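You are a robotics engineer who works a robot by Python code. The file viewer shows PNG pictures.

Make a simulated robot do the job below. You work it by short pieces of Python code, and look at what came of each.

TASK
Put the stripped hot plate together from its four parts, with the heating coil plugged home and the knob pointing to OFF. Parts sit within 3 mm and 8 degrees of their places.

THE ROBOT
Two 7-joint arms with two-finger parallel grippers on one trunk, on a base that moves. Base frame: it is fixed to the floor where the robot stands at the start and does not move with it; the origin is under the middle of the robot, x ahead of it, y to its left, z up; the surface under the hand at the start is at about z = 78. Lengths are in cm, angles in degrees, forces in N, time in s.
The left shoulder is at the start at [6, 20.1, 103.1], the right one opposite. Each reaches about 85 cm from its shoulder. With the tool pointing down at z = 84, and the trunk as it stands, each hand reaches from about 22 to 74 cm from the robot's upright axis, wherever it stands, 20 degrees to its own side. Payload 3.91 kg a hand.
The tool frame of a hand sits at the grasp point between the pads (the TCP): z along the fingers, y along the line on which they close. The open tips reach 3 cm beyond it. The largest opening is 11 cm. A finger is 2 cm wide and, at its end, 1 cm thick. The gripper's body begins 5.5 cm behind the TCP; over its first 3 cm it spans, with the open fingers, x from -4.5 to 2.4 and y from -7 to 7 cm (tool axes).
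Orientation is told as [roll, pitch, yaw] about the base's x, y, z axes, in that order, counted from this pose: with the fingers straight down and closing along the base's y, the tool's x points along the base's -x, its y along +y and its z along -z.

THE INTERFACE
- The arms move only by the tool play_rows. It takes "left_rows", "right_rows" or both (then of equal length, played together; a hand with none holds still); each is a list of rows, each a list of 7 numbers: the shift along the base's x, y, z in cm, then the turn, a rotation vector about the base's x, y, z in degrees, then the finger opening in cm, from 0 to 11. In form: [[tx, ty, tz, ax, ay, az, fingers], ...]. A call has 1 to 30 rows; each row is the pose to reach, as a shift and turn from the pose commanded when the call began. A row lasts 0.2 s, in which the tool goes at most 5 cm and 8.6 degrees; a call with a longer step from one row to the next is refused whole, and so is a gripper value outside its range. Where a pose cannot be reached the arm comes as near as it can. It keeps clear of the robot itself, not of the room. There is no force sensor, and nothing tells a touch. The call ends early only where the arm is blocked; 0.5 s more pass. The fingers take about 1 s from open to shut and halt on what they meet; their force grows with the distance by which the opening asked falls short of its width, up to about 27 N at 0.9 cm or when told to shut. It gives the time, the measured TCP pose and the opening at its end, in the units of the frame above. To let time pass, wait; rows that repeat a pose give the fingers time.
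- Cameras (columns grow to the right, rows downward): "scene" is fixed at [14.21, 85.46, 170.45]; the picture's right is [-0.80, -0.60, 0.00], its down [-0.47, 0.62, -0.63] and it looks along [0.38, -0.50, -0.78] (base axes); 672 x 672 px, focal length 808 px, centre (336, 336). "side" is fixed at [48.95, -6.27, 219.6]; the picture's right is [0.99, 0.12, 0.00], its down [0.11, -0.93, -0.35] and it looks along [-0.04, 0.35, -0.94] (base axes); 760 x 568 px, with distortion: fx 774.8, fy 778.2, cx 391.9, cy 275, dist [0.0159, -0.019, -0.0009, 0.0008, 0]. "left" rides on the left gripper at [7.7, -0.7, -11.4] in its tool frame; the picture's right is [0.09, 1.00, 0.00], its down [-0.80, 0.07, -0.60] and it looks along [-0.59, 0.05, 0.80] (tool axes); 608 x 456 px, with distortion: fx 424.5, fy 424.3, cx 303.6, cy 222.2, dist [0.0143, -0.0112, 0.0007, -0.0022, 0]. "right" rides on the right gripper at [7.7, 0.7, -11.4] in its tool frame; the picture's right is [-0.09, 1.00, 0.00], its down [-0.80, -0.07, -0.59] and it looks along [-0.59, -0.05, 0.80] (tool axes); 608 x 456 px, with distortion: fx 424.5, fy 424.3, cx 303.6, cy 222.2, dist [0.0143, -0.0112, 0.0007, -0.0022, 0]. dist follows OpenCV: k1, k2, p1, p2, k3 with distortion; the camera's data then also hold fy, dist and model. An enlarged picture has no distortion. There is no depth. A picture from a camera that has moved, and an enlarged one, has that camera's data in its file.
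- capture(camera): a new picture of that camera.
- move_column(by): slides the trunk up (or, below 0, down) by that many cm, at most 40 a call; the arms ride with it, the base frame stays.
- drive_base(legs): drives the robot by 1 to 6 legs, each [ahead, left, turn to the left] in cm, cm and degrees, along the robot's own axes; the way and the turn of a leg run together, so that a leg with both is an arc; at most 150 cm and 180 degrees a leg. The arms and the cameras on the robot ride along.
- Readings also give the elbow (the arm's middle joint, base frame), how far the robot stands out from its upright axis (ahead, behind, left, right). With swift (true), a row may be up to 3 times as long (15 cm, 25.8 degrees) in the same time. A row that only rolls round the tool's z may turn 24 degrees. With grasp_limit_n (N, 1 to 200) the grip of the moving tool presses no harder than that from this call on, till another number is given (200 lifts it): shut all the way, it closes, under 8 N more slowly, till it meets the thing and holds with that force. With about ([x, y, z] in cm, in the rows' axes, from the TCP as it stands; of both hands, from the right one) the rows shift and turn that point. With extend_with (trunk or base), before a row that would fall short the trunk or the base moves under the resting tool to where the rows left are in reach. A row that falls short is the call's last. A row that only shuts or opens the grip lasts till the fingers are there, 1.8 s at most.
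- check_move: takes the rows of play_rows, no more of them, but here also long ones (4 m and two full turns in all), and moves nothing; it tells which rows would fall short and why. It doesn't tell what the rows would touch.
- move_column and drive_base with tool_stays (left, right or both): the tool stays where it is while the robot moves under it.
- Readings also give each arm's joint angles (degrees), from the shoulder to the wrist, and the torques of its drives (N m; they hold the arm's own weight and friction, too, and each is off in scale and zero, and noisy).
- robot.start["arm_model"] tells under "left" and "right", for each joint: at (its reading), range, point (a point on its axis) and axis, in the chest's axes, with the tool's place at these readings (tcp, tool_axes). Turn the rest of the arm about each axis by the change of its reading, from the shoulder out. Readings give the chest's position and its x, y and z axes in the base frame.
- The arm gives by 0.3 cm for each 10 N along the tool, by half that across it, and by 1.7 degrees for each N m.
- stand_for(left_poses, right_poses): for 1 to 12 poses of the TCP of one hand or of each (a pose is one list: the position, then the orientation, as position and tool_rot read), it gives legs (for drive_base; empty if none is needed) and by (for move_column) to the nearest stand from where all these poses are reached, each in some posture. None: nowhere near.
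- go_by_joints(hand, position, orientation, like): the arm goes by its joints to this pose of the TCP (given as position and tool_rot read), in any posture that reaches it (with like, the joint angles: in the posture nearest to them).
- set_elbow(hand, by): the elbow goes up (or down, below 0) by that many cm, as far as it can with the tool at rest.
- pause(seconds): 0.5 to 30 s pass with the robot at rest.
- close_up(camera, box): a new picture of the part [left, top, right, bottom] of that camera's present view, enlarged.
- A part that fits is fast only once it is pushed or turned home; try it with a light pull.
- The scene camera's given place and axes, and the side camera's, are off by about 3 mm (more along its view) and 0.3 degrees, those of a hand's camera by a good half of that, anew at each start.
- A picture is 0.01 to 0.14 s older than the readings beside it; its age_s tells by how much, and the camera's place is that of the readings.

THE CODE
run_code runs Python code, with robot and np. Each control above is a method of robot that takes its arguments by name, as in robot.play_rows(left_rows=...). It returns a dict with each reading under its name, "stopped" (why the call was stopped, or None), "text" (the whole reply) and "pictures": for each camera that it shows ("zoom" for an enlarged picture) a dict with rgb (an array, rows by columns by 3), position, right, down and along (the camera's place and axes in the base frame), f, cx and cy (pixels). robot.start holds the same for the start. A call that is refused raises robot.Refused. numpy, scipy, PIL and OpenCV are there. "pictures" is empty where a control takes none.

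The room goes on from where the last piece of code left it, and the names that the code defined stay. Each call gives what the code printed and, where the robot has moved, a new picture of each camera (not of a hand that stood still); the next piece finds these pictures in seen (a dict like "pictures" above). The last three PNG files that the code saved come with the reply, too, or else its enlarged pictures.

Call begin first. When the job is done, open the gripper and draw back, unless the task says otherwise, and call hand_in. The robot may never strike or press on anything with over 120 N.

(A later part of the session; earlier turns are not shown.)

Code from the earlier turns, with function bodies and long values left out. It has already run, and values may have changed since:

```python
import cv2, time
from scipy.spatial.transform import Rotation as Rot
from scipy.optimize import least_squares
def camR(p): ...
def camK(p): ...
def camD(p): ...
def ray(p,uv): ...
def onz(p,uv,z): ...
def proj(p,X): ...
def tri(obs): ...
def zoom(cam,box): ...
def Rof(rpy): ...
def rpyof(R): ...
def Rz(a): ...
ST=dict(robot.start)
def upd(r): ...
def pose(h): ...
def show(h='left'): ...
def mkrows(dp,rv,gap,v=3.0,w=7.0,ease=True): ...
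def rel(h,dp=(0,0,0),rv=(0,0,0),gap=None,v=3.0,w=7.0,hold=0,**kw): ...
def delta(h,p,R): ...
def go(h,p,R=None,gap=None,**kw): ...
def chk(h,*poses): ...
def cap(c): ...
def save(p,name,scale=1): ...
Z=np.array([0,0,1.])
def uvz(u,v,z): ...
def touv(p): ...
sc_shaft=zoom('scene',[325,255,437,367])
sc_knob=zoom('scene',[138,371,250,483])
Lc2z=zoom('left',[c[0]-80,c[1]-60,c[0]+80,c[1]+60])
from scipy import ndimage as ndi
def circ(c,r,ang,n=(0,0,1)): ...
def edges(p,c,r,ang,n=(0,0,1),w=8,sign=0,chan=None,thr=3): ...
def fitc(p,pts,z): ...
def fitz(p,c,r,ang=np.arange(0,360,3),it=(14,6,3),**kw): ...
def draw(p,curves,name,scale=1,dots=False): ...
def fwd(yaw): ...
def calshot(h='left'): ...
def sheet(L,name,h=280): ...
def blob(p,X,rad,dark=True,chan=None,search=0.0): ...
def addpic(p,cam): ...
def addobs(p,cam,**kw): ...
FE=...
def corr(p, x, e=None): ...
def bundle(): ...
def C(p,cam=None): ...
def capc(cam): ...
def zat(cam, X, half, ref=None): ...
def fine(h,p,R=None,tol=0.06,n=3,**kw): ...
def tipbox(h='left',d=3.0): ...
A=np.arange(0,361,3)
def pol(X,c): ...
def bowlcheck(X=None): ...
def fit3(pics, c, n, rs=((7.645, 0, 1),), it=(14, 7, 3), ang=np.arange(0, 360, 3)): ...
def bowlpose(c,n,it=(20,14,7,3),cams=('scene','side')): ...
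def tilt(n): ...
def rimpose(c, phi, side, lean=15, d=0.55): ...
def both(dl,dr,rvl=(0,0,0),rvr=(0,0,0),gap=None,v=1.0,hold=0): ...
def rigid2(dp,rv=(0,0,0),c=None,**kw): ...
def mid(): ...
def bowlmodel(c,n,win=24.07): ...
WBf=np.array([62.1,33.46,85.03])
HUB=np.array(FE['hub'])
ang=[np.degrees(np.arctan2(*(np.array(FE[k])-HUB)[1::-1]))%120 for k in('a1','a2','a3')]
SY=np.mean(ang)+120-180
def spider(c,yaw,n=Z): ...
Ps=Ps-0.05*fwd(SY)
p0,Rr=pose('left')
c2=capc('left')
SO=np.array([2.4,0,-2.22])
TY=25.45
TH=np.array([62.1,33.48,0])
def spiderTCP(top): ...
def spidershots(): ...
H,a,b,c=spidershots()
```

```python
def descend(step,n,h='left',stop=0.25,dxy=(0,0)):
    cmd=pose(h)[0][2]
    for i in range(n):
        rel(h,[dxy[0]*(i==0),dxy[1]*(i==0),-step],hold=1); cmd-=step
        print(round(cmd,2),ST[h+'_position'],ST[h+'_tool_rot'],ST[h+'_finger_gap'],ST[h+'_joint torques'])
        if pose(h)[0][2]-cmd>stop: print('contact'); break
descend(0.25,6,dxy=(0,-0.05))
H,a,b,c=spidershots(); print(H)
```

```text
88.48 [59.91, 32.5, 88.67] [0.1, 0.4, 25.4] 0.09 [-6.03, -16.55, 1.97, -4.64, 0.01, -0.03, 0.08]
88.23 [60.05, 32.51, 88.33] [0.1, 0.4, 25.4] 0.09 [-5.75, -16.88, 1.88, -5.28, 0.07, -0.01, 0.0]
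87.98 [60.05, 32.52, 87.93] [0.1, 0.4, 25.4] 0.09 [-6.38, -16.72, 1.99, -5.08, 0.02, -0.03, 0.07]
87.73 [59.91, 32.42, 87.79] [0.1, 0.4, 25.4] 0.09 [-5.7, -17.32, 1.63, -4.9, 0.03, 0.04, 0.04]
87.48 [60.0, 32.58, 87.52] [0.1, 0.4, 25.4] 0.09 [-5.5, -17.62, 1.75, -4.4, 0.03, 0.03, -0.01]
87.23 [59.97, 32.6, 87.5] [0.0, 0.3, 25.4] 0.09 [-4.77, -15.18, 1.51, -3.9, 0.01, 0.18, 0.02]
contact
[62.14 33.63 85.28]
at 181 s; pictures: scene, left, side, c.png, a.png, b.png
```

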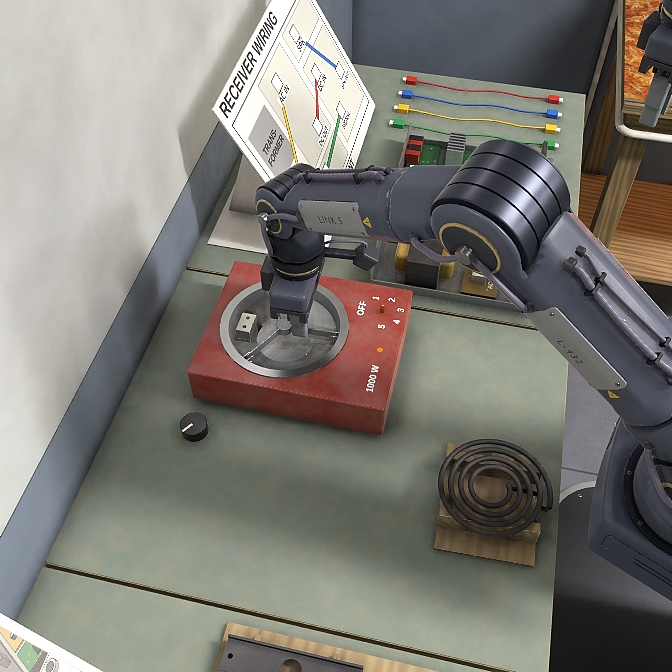

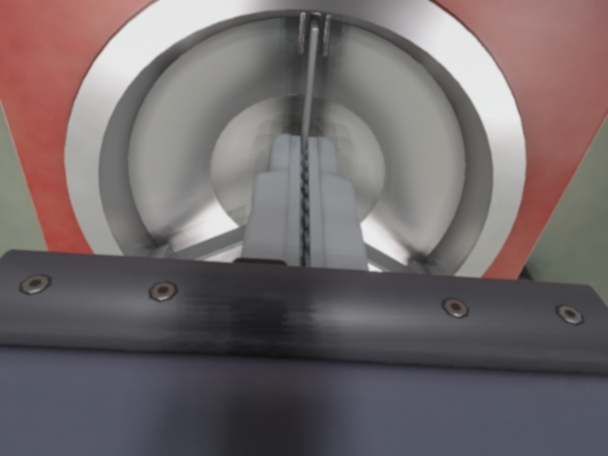

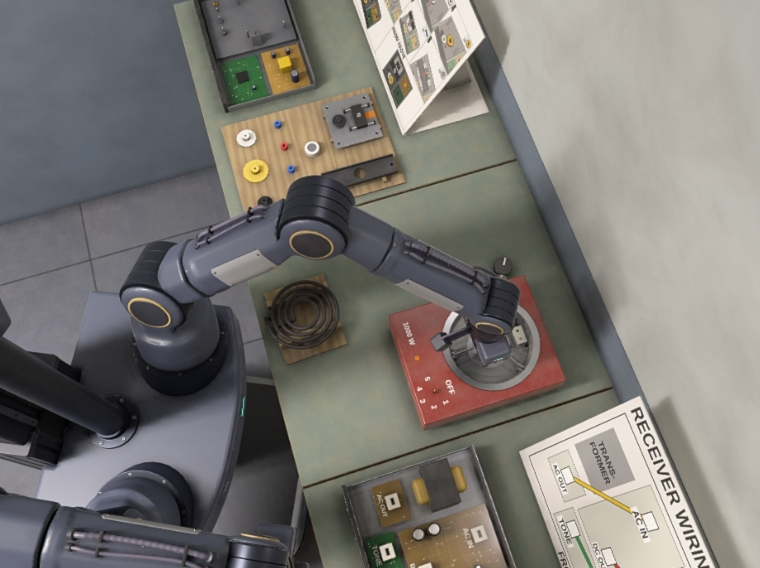

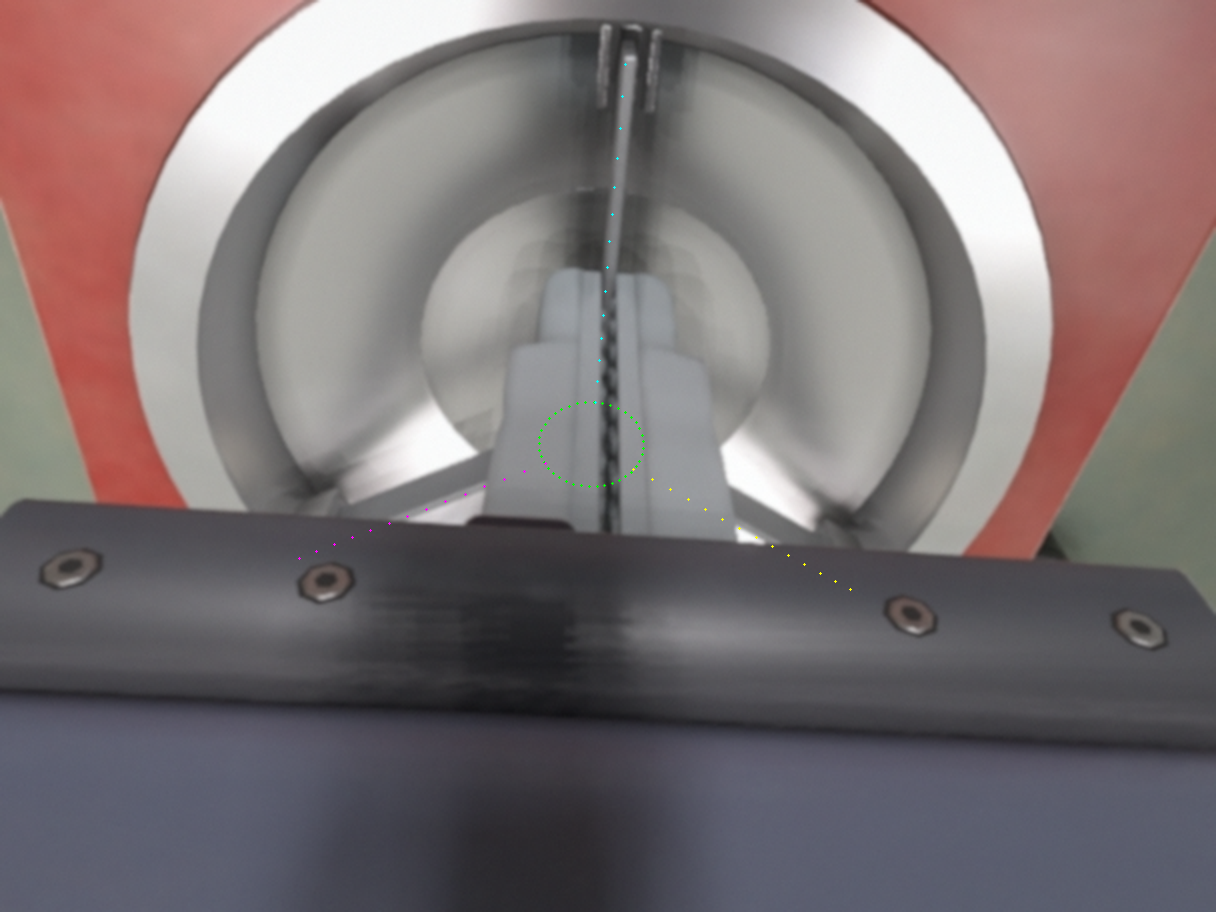

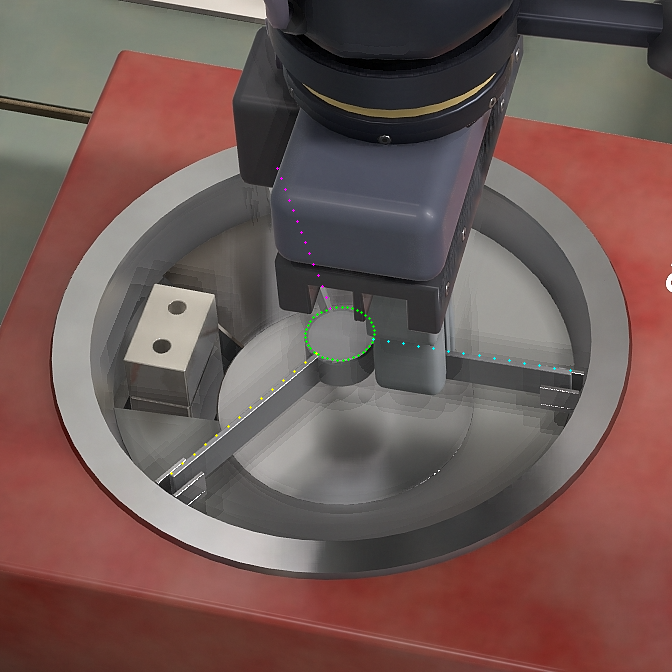

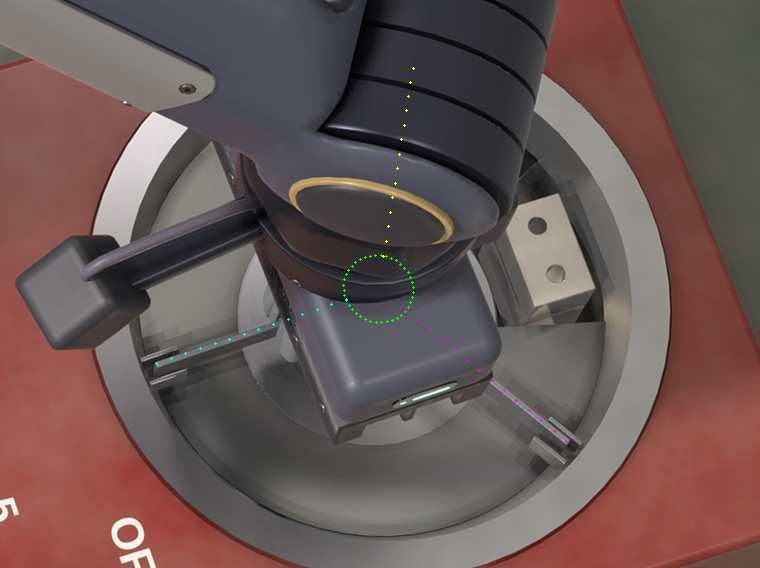

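```python
rel('left',[0,0,0.15]); rel('left',gap=1.5,hold=2); rel('left',[0,0,3],v=1); rel('left',[0,0,8]); 
go('left',[45,62,104],[0,0,24]); show()
a=zat('scene',WBf,75); b=zat('side',WBf,64)
for p in(a,b): print(fitz(p,[62.1,33.5,85.25],1.05,it=(8,4,3)))
draw(a,spider(TH+85.25*Z,TY),'a.png',dots=True); draw(b,spider(TH+85.25*Z,TY),'b.png',dots=True)
a_sp,b_sp=a,b
CC=np.array([27.7,35.6,81.7])
sdc=zat('side',CC,64); save(sdc,'c.png')
```

```text
t 188.7 left [45.03, 62.14, 104.0] [0.0, -0.1, 23.9] gap 1.49 q [19.9, 20.7, -14.4, 71.5, -11.9, 77.4, -7.2] elb [18.71, 46.08, 131.27] chest [1.52, 11.63, 103.14]
Traceback (most recent call last):
  File "code13", line 33, in fitz
    pts=edges(p,c,r,ang,w=w,**kw); x,e,n=fitc(p,pts,c[2]); c[:2]=x[:2]; r=x[2]
                                         ~~~~^^^^^^^^^^^^
  File "code13", line 26, in fitc
    X=onz(p,pts,z)
  File "code3", line 20, in onz
    d=ray(p,uv); o=np.array(p['position'],float)
  File "code3", line 16, in ray
    n=cv2.undistortPoints(np.array(uv,float).reshape(-1,1,2),camK(p),camD(p)).reshape(-1,2)
      ~~~~~~~~~~~~~~~~~~~^^^^^^^^^^^^^^^^^^^^^^^^^^^^^^^^^^^^^^^^^^^^^^^^^^^^
cv2.error: OpenCV(4.12.0) /io/opencv/modules/calib3d/src/undistort.dispatch.cpp:347: error: (-215:Assertion failed) CV_IS_MAT(_src) && CV_IS_MAT(_dst) && (_src->rows == 1 || _src->cols == 1) && (_dst->rows == 1 || _dst->cols == 1) && _src->cols + _src->rows - 1 == _dst->rows + _dst->cols - 1 && (CV_MAT_TYPE(_src->type) == CV_32FC2 || CV_MAT_TYPE(_src->type) == CV_64FC2) && (CV_MAT_TYPE(_dst->type) == CV_32FC2 || CV_MAT_TYPE(_dst->type) == CV_64FC2) in function 'cvUndistortPointsInternal'
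at 189 s; pictures: scene, left, side, 328_zoom.png, 329_zoom.png
```

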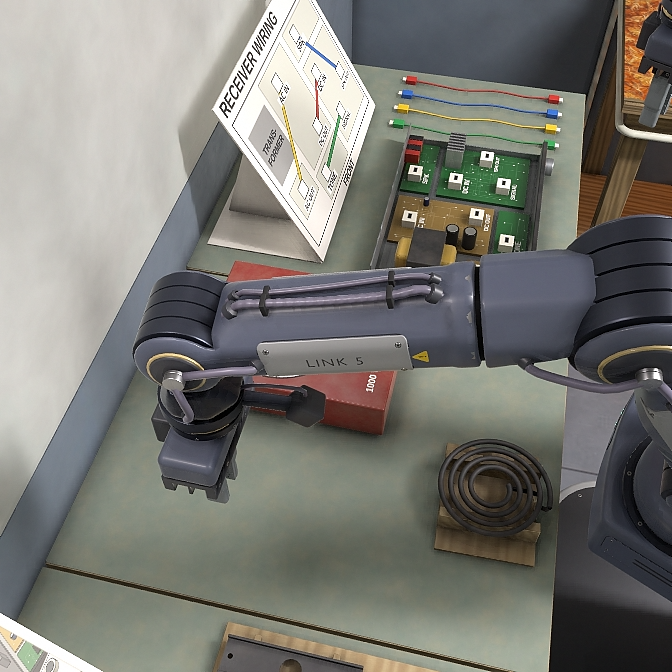

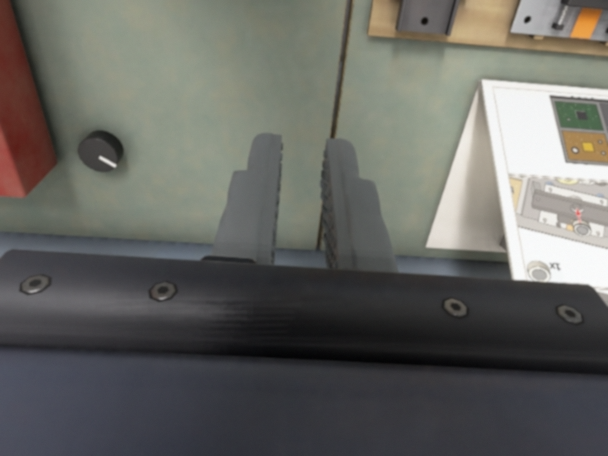

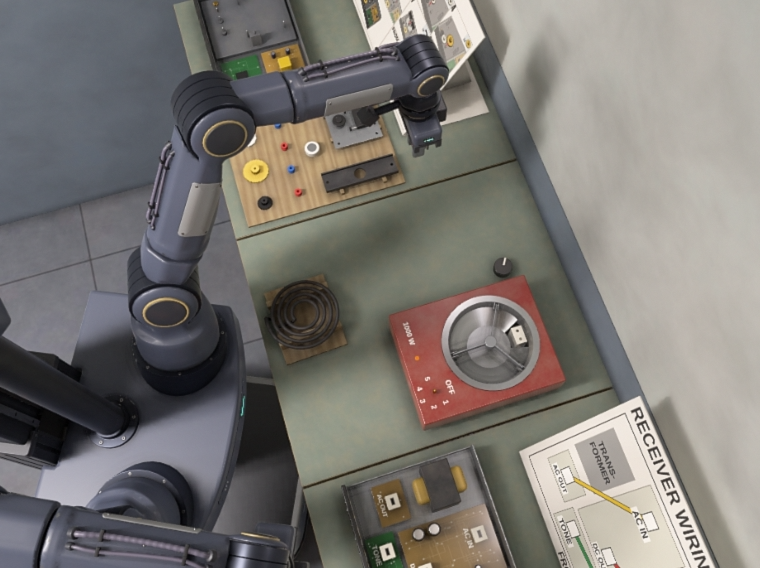

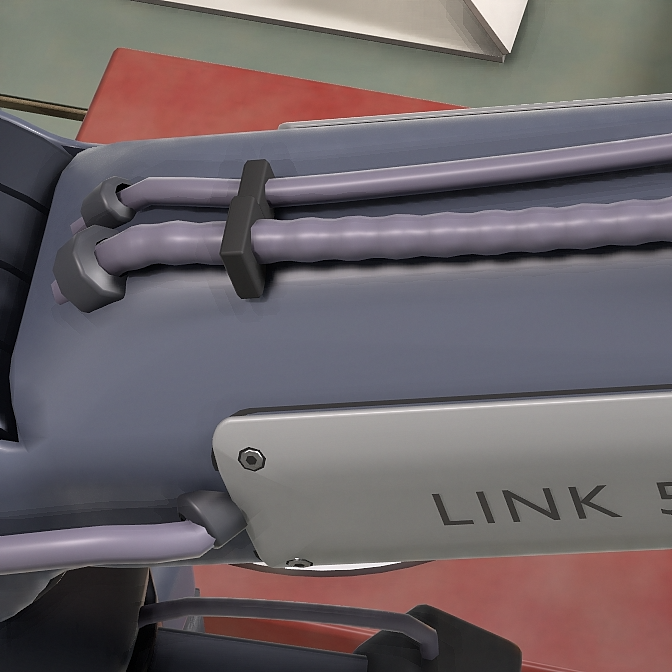

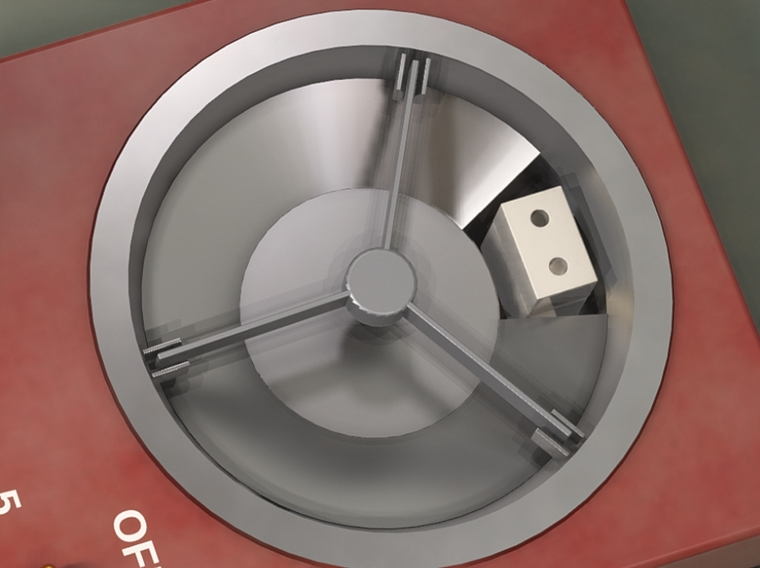

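```python
print(fitz(b,[62.1,33.5,85.25],1.05,ang=np.arange(0,181,4),it=(8,4,3)))
CC=np.array([27.7,35.6,81.7])
sdc=zat('side',CC,64); scc=zat('scene',CC,72)
def rect(p,c,z,half=8.5,s=45):
    n=int(2*half*s); g=(np.arange(n)-n/2)/s
    X=np.stack(np.meshgrid(c[0]+g,c[1]-g),-1).reshape(-1,2); X=np.c_[X,np.full(len(X),z)]
    uv=proj(p,X).reshape(n,n,2).astype(np.float32)
    return cv2.remap(p['rgb'],uv[...,0],uv[...,1],cv2.INTER_LINEAR)
ra=rect(sdc,CC,81.7); rb=rect(scc,CC,81.7)
save(np.clip(np.hstack([ra,rb])*1.5,0,255),'a.png')
Lc2c=C(Lc2z,'left'); save(np.clip(Lc2z['rgb']*1.6,0,255),'b.png',scale=2)
```

```text
(array([62.09, 33.48, 85.25]), np.float64(1.006010530187296), np.float64(0.0003426986613519478), 46)
at 189 s; pictures: a.png, b.png
```

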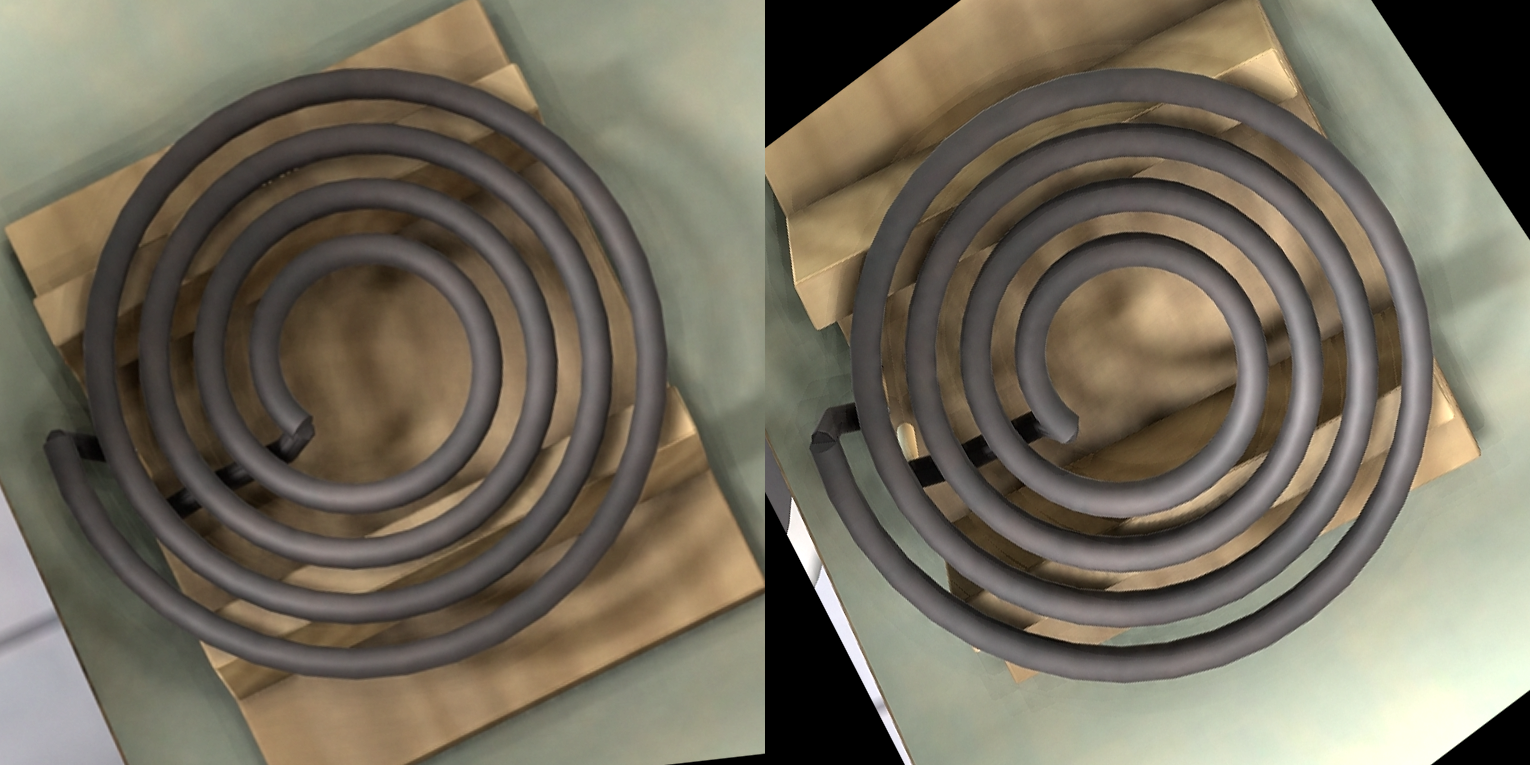

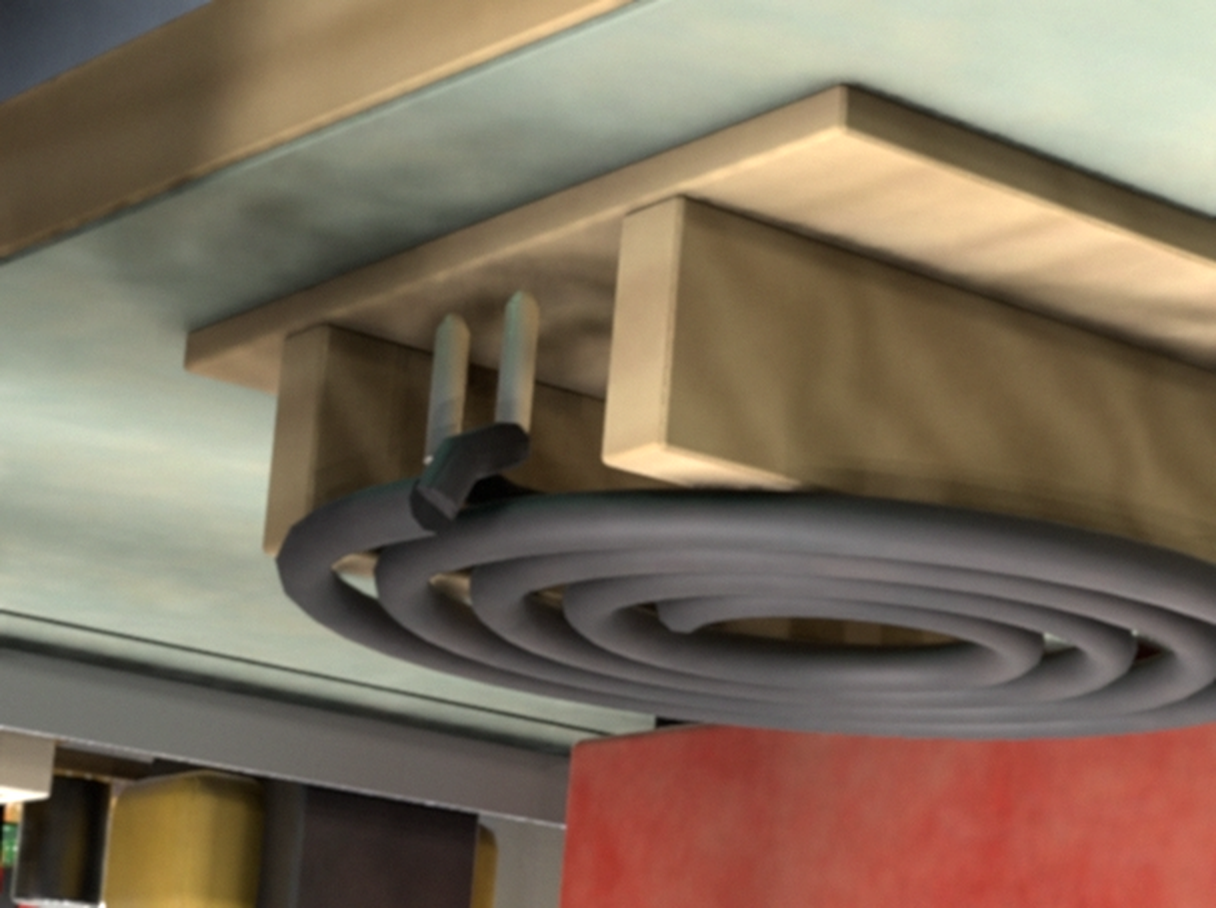

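```python
# coil frame: x toward the pins, z up, origin at the spiral's centre in the plane of the tube's axis
SP=dict(r0=2.05,p=1.23,t=0.33)
def spiral(s,SP=SP):   # s: degrees along the spiral, 0 at the pins' direction on the first turn
    s=np.array(s,float); r=SP['r0']+SP['p']*s/360; a=np.radians(-s)
    return np.c_[r*np.cos(a),r*np.sin(a),0*s]
SS=np.arange(5,1436,5.)
def coil_edges(p,c,Rm,w,thr=2.0,ss=SS):
    im=p['rgb'].astype(float); g=[ndi.gaussian_filter(im[...,k],0.8) for k in range(3)]
    X=spiral(ss)@Rm.T+c; Tn=(spiral(ss+0.5)-spiral(ss-0.5))@Rm.T; Tn/=np.linalg.norm(Tn,axis=1)[:,None]
    o=np.array(p['position']); d=X-o; N=np.cross(Tn,d); N/=np.linalg.norm(N,axis=1)[:,None]
    out=[]; st=np.arange(-w,w+.01,0.5)
    for sg in(1,-1):
        q=proj(p,X+sg*SP['t']*N); m=proj(p,X+sg*(SP['t']+0.05)*N)-q; m/=np.linalg.norm(m,axis=1)[:,None]
        for s_,q_,m_ in zip(ss,q,m):
            P=q_+st[:,None]*m_
            if P.min()<1 or P[:,0].max()>im.shape[1]-2 or P[:,1].max()>im.shape[0]-2: continue
            v=np.array([ndi.map_coordinates(k,[P[:,1],P[:,0]],order=1) for k in g]); dv=np.gradient(v,axis=1)*2
            e=np.linalg.norm(dv,axis=0)*(dv.sum(0)>0); i=e.argmax()
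            if e[i]<thr or i in(0,len(st)-1): continue
            out.append((s_,sg,*P[i]))
    return np.array(out)
def fitcoil(pics,c,Rm,it=(8,4,3),shape=False,flat=False,ss=SS):
    c=np.array(c,float)
    for w in it:
        E=[(p,coil_edges(p,c,Rm,w,ss=ss)) for p in pics]; E=[(np.array(p['position']),e[:,0],e[:,1],ray(p,e[:,2:])) for p,e in E if len(e)>5]
        def f(x):
            sp=dict(SP)
            if shape: sp.update(r0=SP['r0'],p=x[6],t=x[7])
            Q=Rot.from_rotvec(x[3:6],degrees=True).as_matrix()@Rm; out=[]
            for o,s_,sg,d in E:
                X=spiral(s_,sp)@Q.T+x[:3]; Tn=(spiral(s_+0.5,sp)-spiral(s_-0.5,sp))@Q.T
                N=np.cross(Tn,d); N/=np.linalg.norm(N,axis=1)[:,None]
                out.append(((o-X)*N).sum(1)*sg-sp['t'])
            out.append(x[3:5]*(10 if flat else 1e-4))
            return np.concatenate(out)
        s=least_squares(f,np.r_[c,0,0,0,SP['p'],SP['t']][:8 if shape else 6],loss='cauchy',f_scale=0.02)
        c=s.x[:3]; Rm=Rot.from_rotvec(s.x[3:6],degrees=True).as_matrix()@Rm
        if shape: SP.update(p=s.x[6],t=s.x[7])
    return c,Rm,float(np.median(np.abs(s.fun))),int((np.abs(s.fun)<0.03).sum()),len(s.fun)
def eul(Rm): return Rot.from_matrix(Rm).as_euler('xyz',degrees=True)
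c0=np.array([27.7+(362-382.5)/45,35.6+(382.5-372)/45,81.7])
res=fitcoil([sdc,scc],c0,Rz(205),it=(8,5,3,3),shape=True); print(res[0],eul(res[1]),res[2:],SP)
COc,COR=res[:2]
draw(sdc,[spiral(SS)@COR.T+COc],'a.png',dots=True); draw(scc,[spiral(SS)@COR.T+COc],'b.png',dots=True)
res2=fitcoil([Lc2c],COc,COR,it=(5,3)); print(res2[0],eul(res2[1]),res2[2:])
draw(Lc2c,[spiral(SS)@COR.T+COc],'c.png',dots=True,scale=2)
```

```text
[27.24 36.1  81.73] [  -0.04    0.02 -144.93] (0.003545879740204927, 941, 977) {'r0': 2.05, 'p': np.float64(1.2185398276665411), 't': np.float64(0.339032052707651)}
[26.   36.72 82.06] [  -0.39   -0.35 -148.28] (0.01856286801112983, 159, 256)
at 189 s; pictures: a.png, b.png, c.png
```

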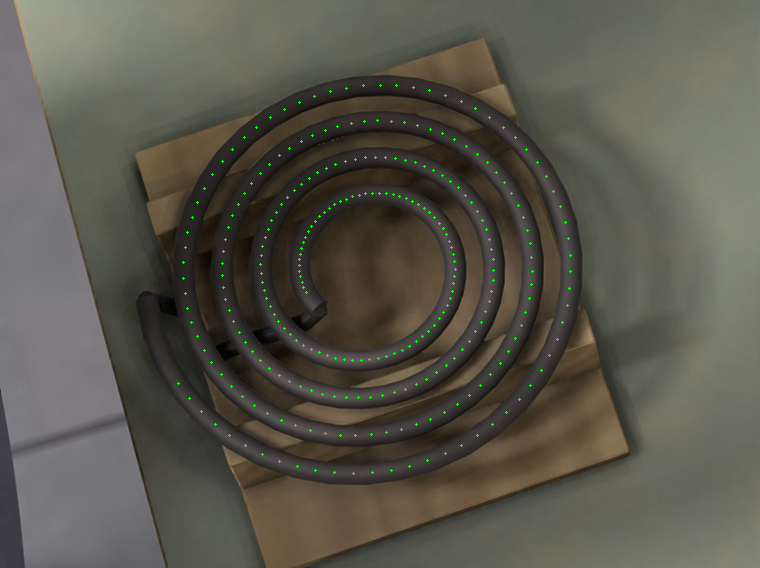

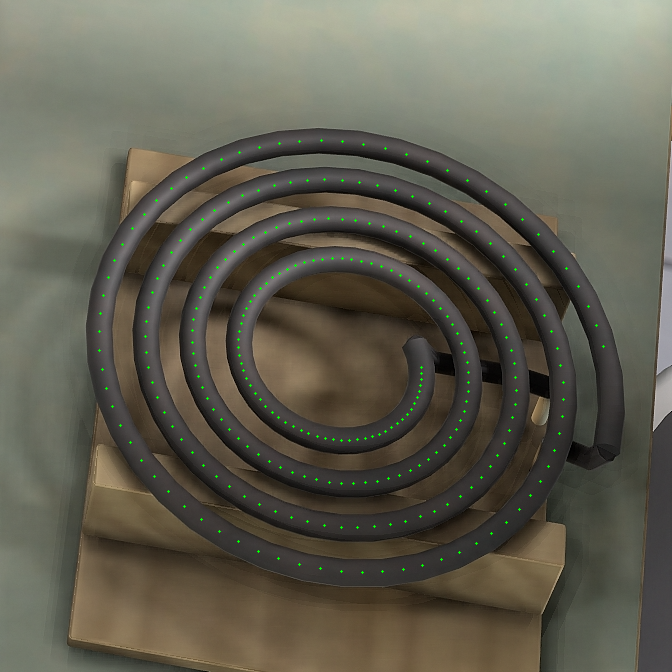

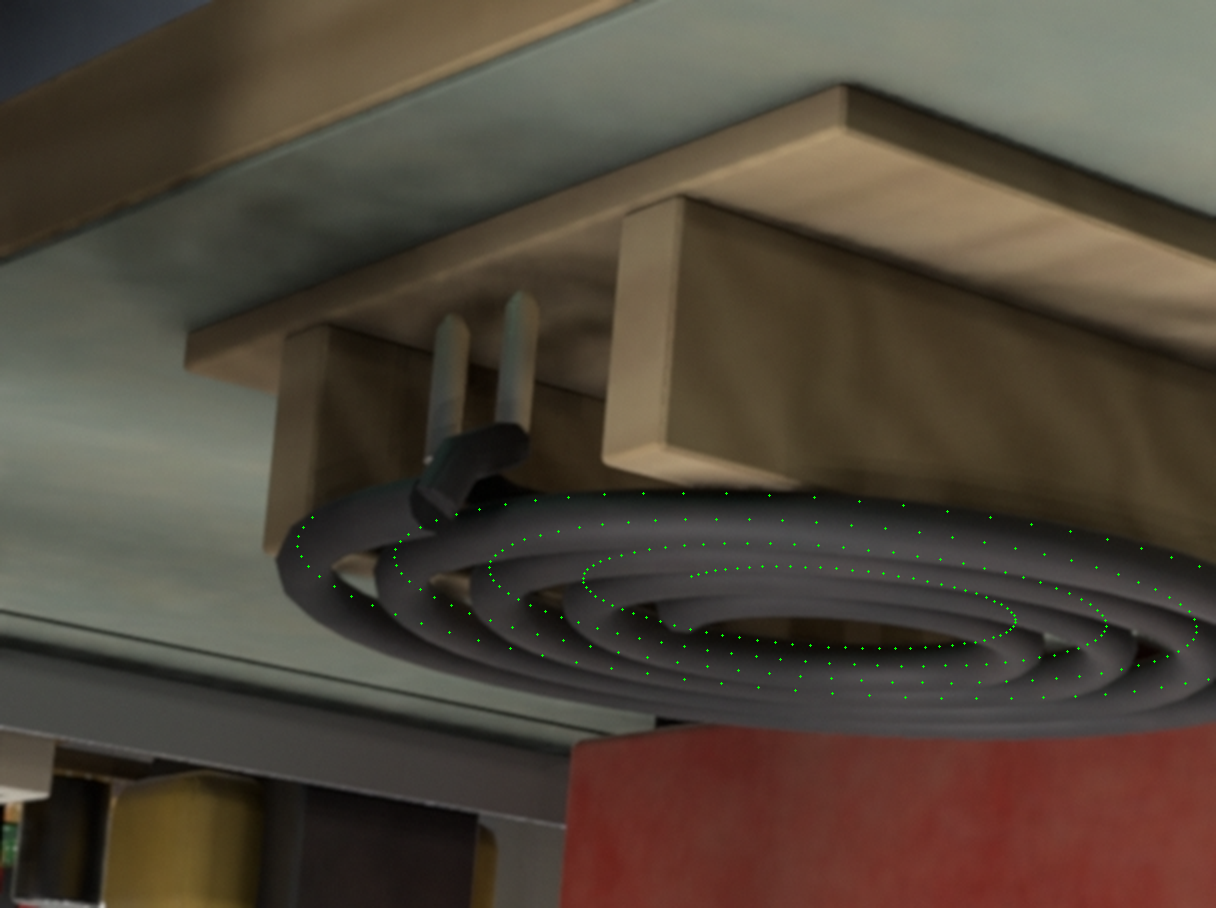

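```python
KN=np.array([64.08,50.56,79.5])
ka=zat('scene',KN,56); kb=zat('side',KN,63)
save(np.clip(np.hstack([rect(ka,KN,79.5,3,100),rect(kb,KN,79.5,3,100)])*1.6,0,255),'a.png')
SH=np.array(FE['tip']); 
sds=zat('side',SH,63)
save(np.hstack([rect(C(sc_shaft,'scene'),SH,84.75,5,70),rect(sds,SH,84.75,5,70)]),'b.png')
save(np.clip(ka['rgb']*1.5,0,255)[200:470,200:470],'c.png',scale=3)
```

```text
at 189 s; pictures: a.png, b.png, c.png
```

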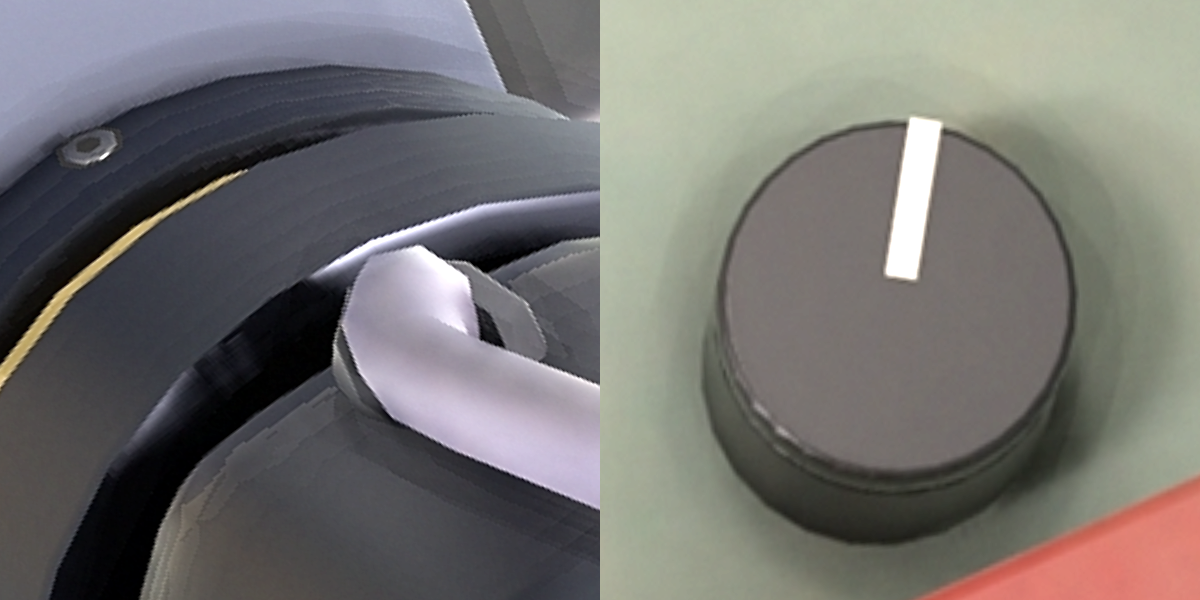

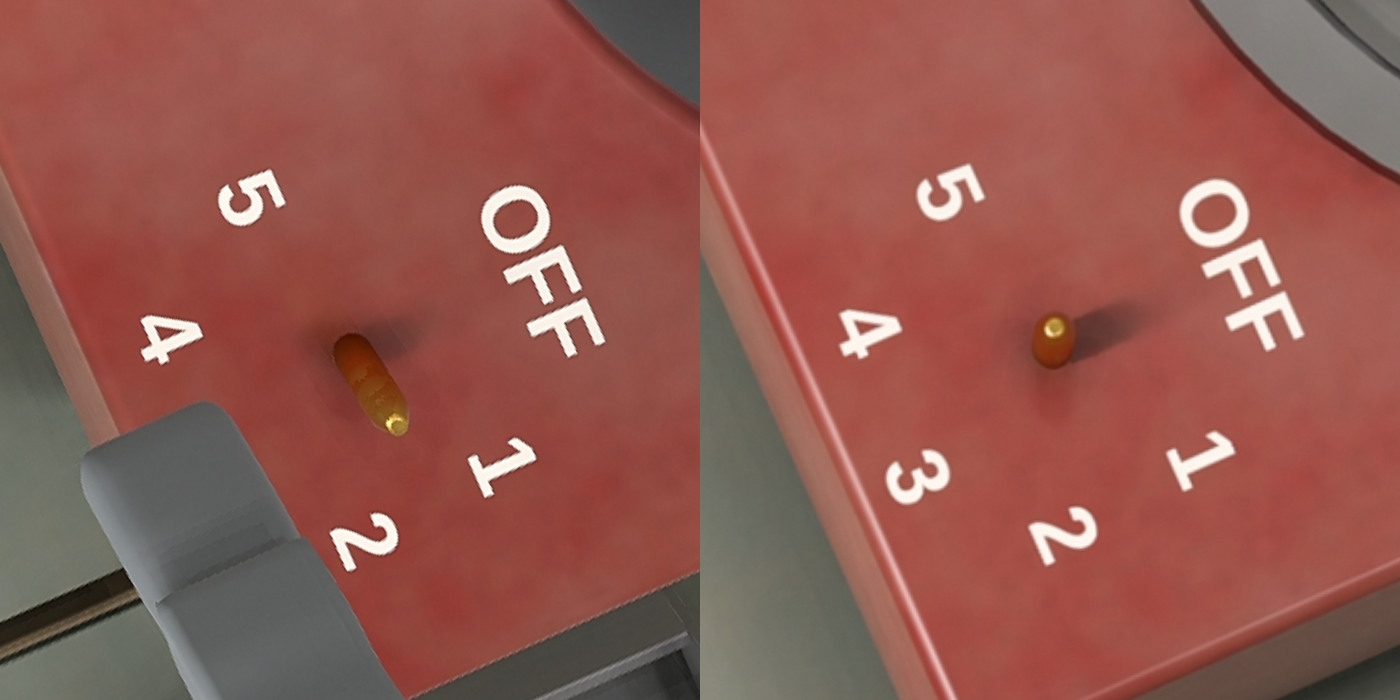

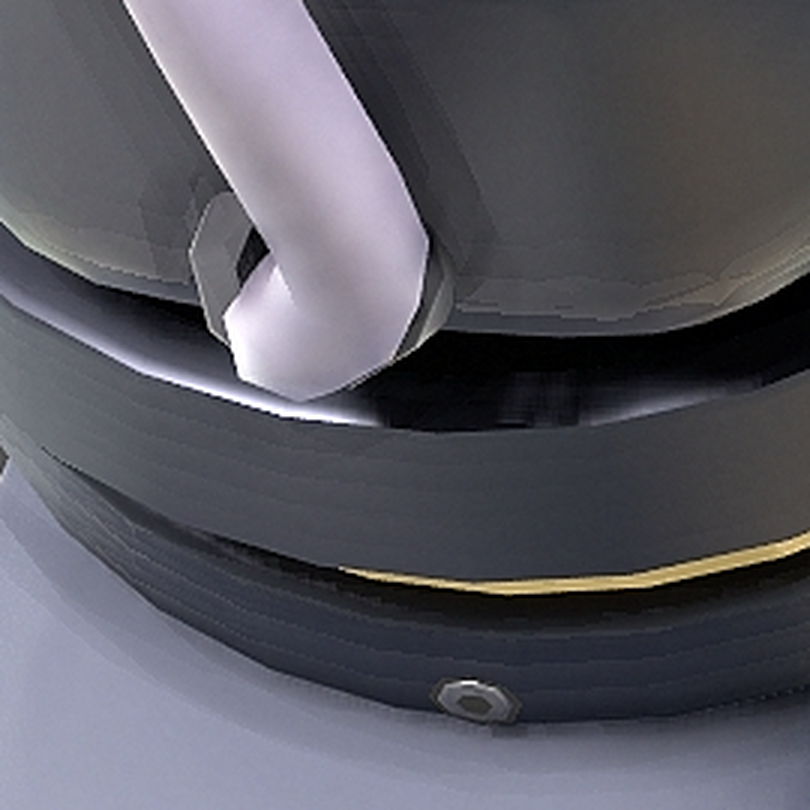

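```python
kc=C(sc_knob,'scene')
pts=[(kb,proj(kb,[KN[0]+(901-900)/100,KN[1]+(300-279)/100,79.5]))]
for z in (79.4,79.6,79.8):
    print(z,fitz(kb,[64.05,50.56,z],1.8,ang=np.arange(-10,170,5),sign=1,it=(8,4,3)),fitz(kc,[64.05,50.56,z],1.8,ang=np.arange(220,390,5),sign=1,it=(10,5,3)))
KY=131
print(chk('left',([64.05,50.56,90],[0,0,KY]),([64.05,50.56,81.6],[0,0,KY])))
go('left',[60,50,98],[0,0,KY],gap=5.2,w=8); fine('left',[64.05,50.56,85],[0,0,KY],v=2); show()
c=capc('left'); draw(c,[circ([64.05,50.56,79.55],1.8,A[::3])],'c.png',scale=2,dots=True)
ka=zat('scene',KN,56); draw(ka,[circ([64.05,50.56,79.55],1.8,A[::3])],'a.png',dots=True)
```

```text
79.4 (array([64.06, 50.6 , 79.4 ]), np.float64(1.798315881960768), np.float64(0.0011515286919170364), 34) (array([64.14, 50.46, 79.4 ]), np.float64(1.7907828788151465), np.float64(0.0030139130113402413), 34)
79.6 (array([64.04, 50.52, 79.6 ]), np.float64(1.7960396258146027), np.float64(0.0004845225414898957), 34) (array([64.03, 50.54, 79.6 ]), np.float64(1.7862249341446572), np.float64(0.004120066932804978), 34)
79.8 (array([64.02, 50.44, 79.8 ]), np.float64(1.7938225996033246), np.float64(0.0008039764476508449), 34) (array([63.92, 50.61, 79.8 ]), np.float64(1.7827354077697242), np.float64(0.0012500041308270982), 34)
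every row is in reach
t 196.3 left [63.98, 50.56, 84.94] [-0.2, -0.1, 131.1] gap 5.2 q [6.1, 60.5, -28.3, 48.4, 5.8, 67.0, 110.1] elb [36.75, 39.93, 117.66] chest [1.68, 11.67, 103.02]
at 196 s; pictures: scene, left, side, c.png, a.png
```

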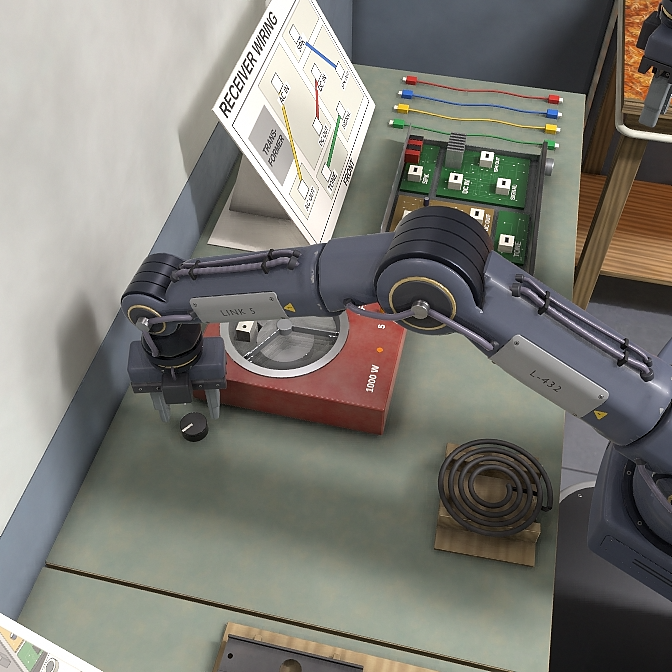

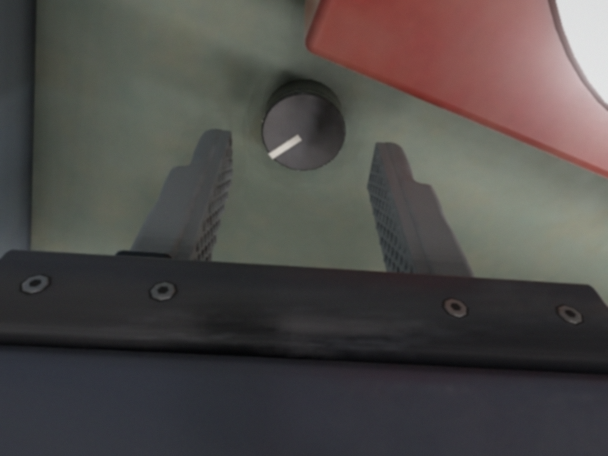

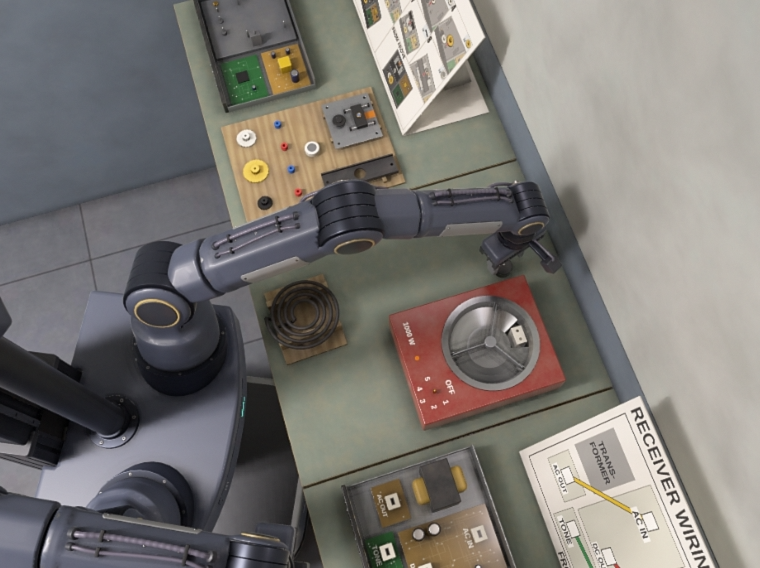

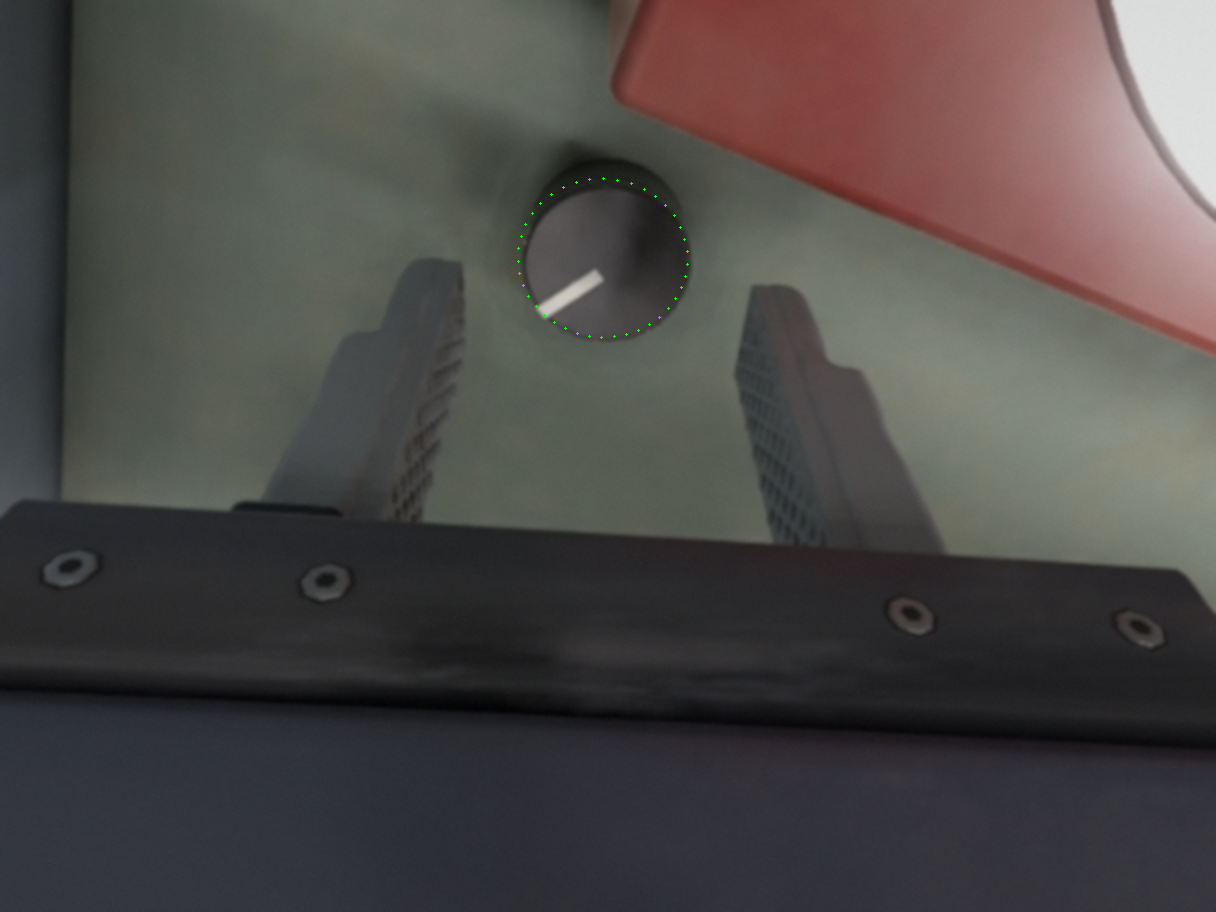

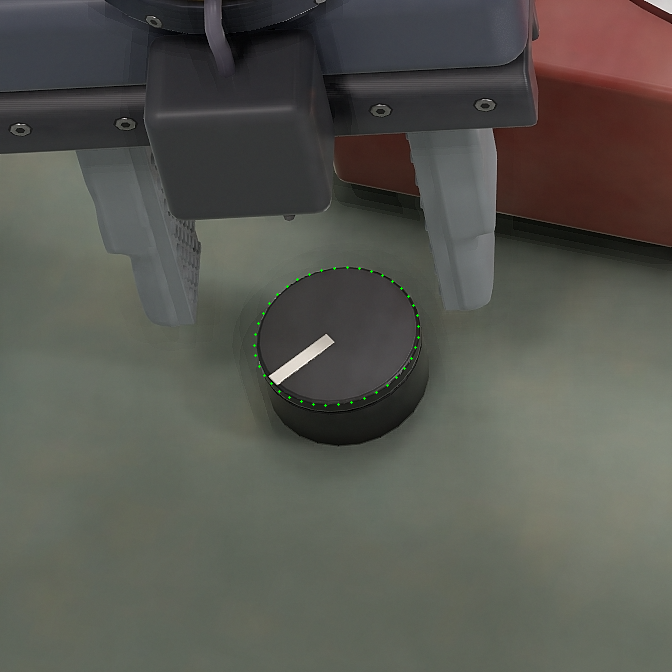

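```python
KN=np.array([64.04,50.53,79.6])
go('left',[64.04,50.53,82.3],[0,0,KY],v=1); go('left',[64.04,50.53,81.45],[0,0,KY],v=0.4); show()
ka=zat('scene',KN,56); kk=fitz(ka,KN,1.79,ang=np.arange(250,370,5),sign=1,it=(8,4,3)); print(kk)
if np.linalg.norm(kk[0]-KN)<0.3:
    rel('left',gap=4.0,hold=1); rel('left',gap=0,hold=2); show(); pk,Rk=pose('left')
    rel('left',[0,0,2],v=0.7); show()
    K=KN+pose('left')[0]-pk
    ka=zat('scene',K,56); draw(ka,[circ(K,1.8,A[::3]),circ(K-[0,0,1.8],1.8,A[::3])],'a.png',dots=True)
    kh=zat('left',K,75); draw(kh,[circ(K,1.8,A[::3]),circ(K-[0,0,1.8],1.8,A[::3])],'c.png',dots=True)
```

```text
t 198.6 left [63.84, 50.63, 81.22] [0.3, -0.1, 131.1] gap 5.2 q [7.7, 64.0, -27.8, 47.9, 6.5, 64.3, 109.8] elb [37.63, 40.49, 115.43] chest [1.68, 11.67, 103.02]
(array([64.02, 50.59, 79.6 ]), np.float64(1.8240922818061749), np.float64(0.0029516504577857816), 11)
t 200.8 left [64.02, 50.61, 81.29] [0.4, -0.1, 131.2] gap 3.49 q [7.8, 64.2, -27.7, 47.4, 6.5, 64.7, 109.8] elb [37.54, 40.32, 115.33] chest [1.68, 11.67, 103.02]
t 202.0 left [64.12, 50.65, 83.45] [0.4, -0.1, 131.2] gap 3.49 q [6.9, 62.3, -28.0, 47.4, 6.3, 66.7, 110.0] elb [37.37, 40.21, 116.67] chest [1.67, 11.67, 103.02]
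at 202 s; pictures: scene, left, side, a.png, c.png
```

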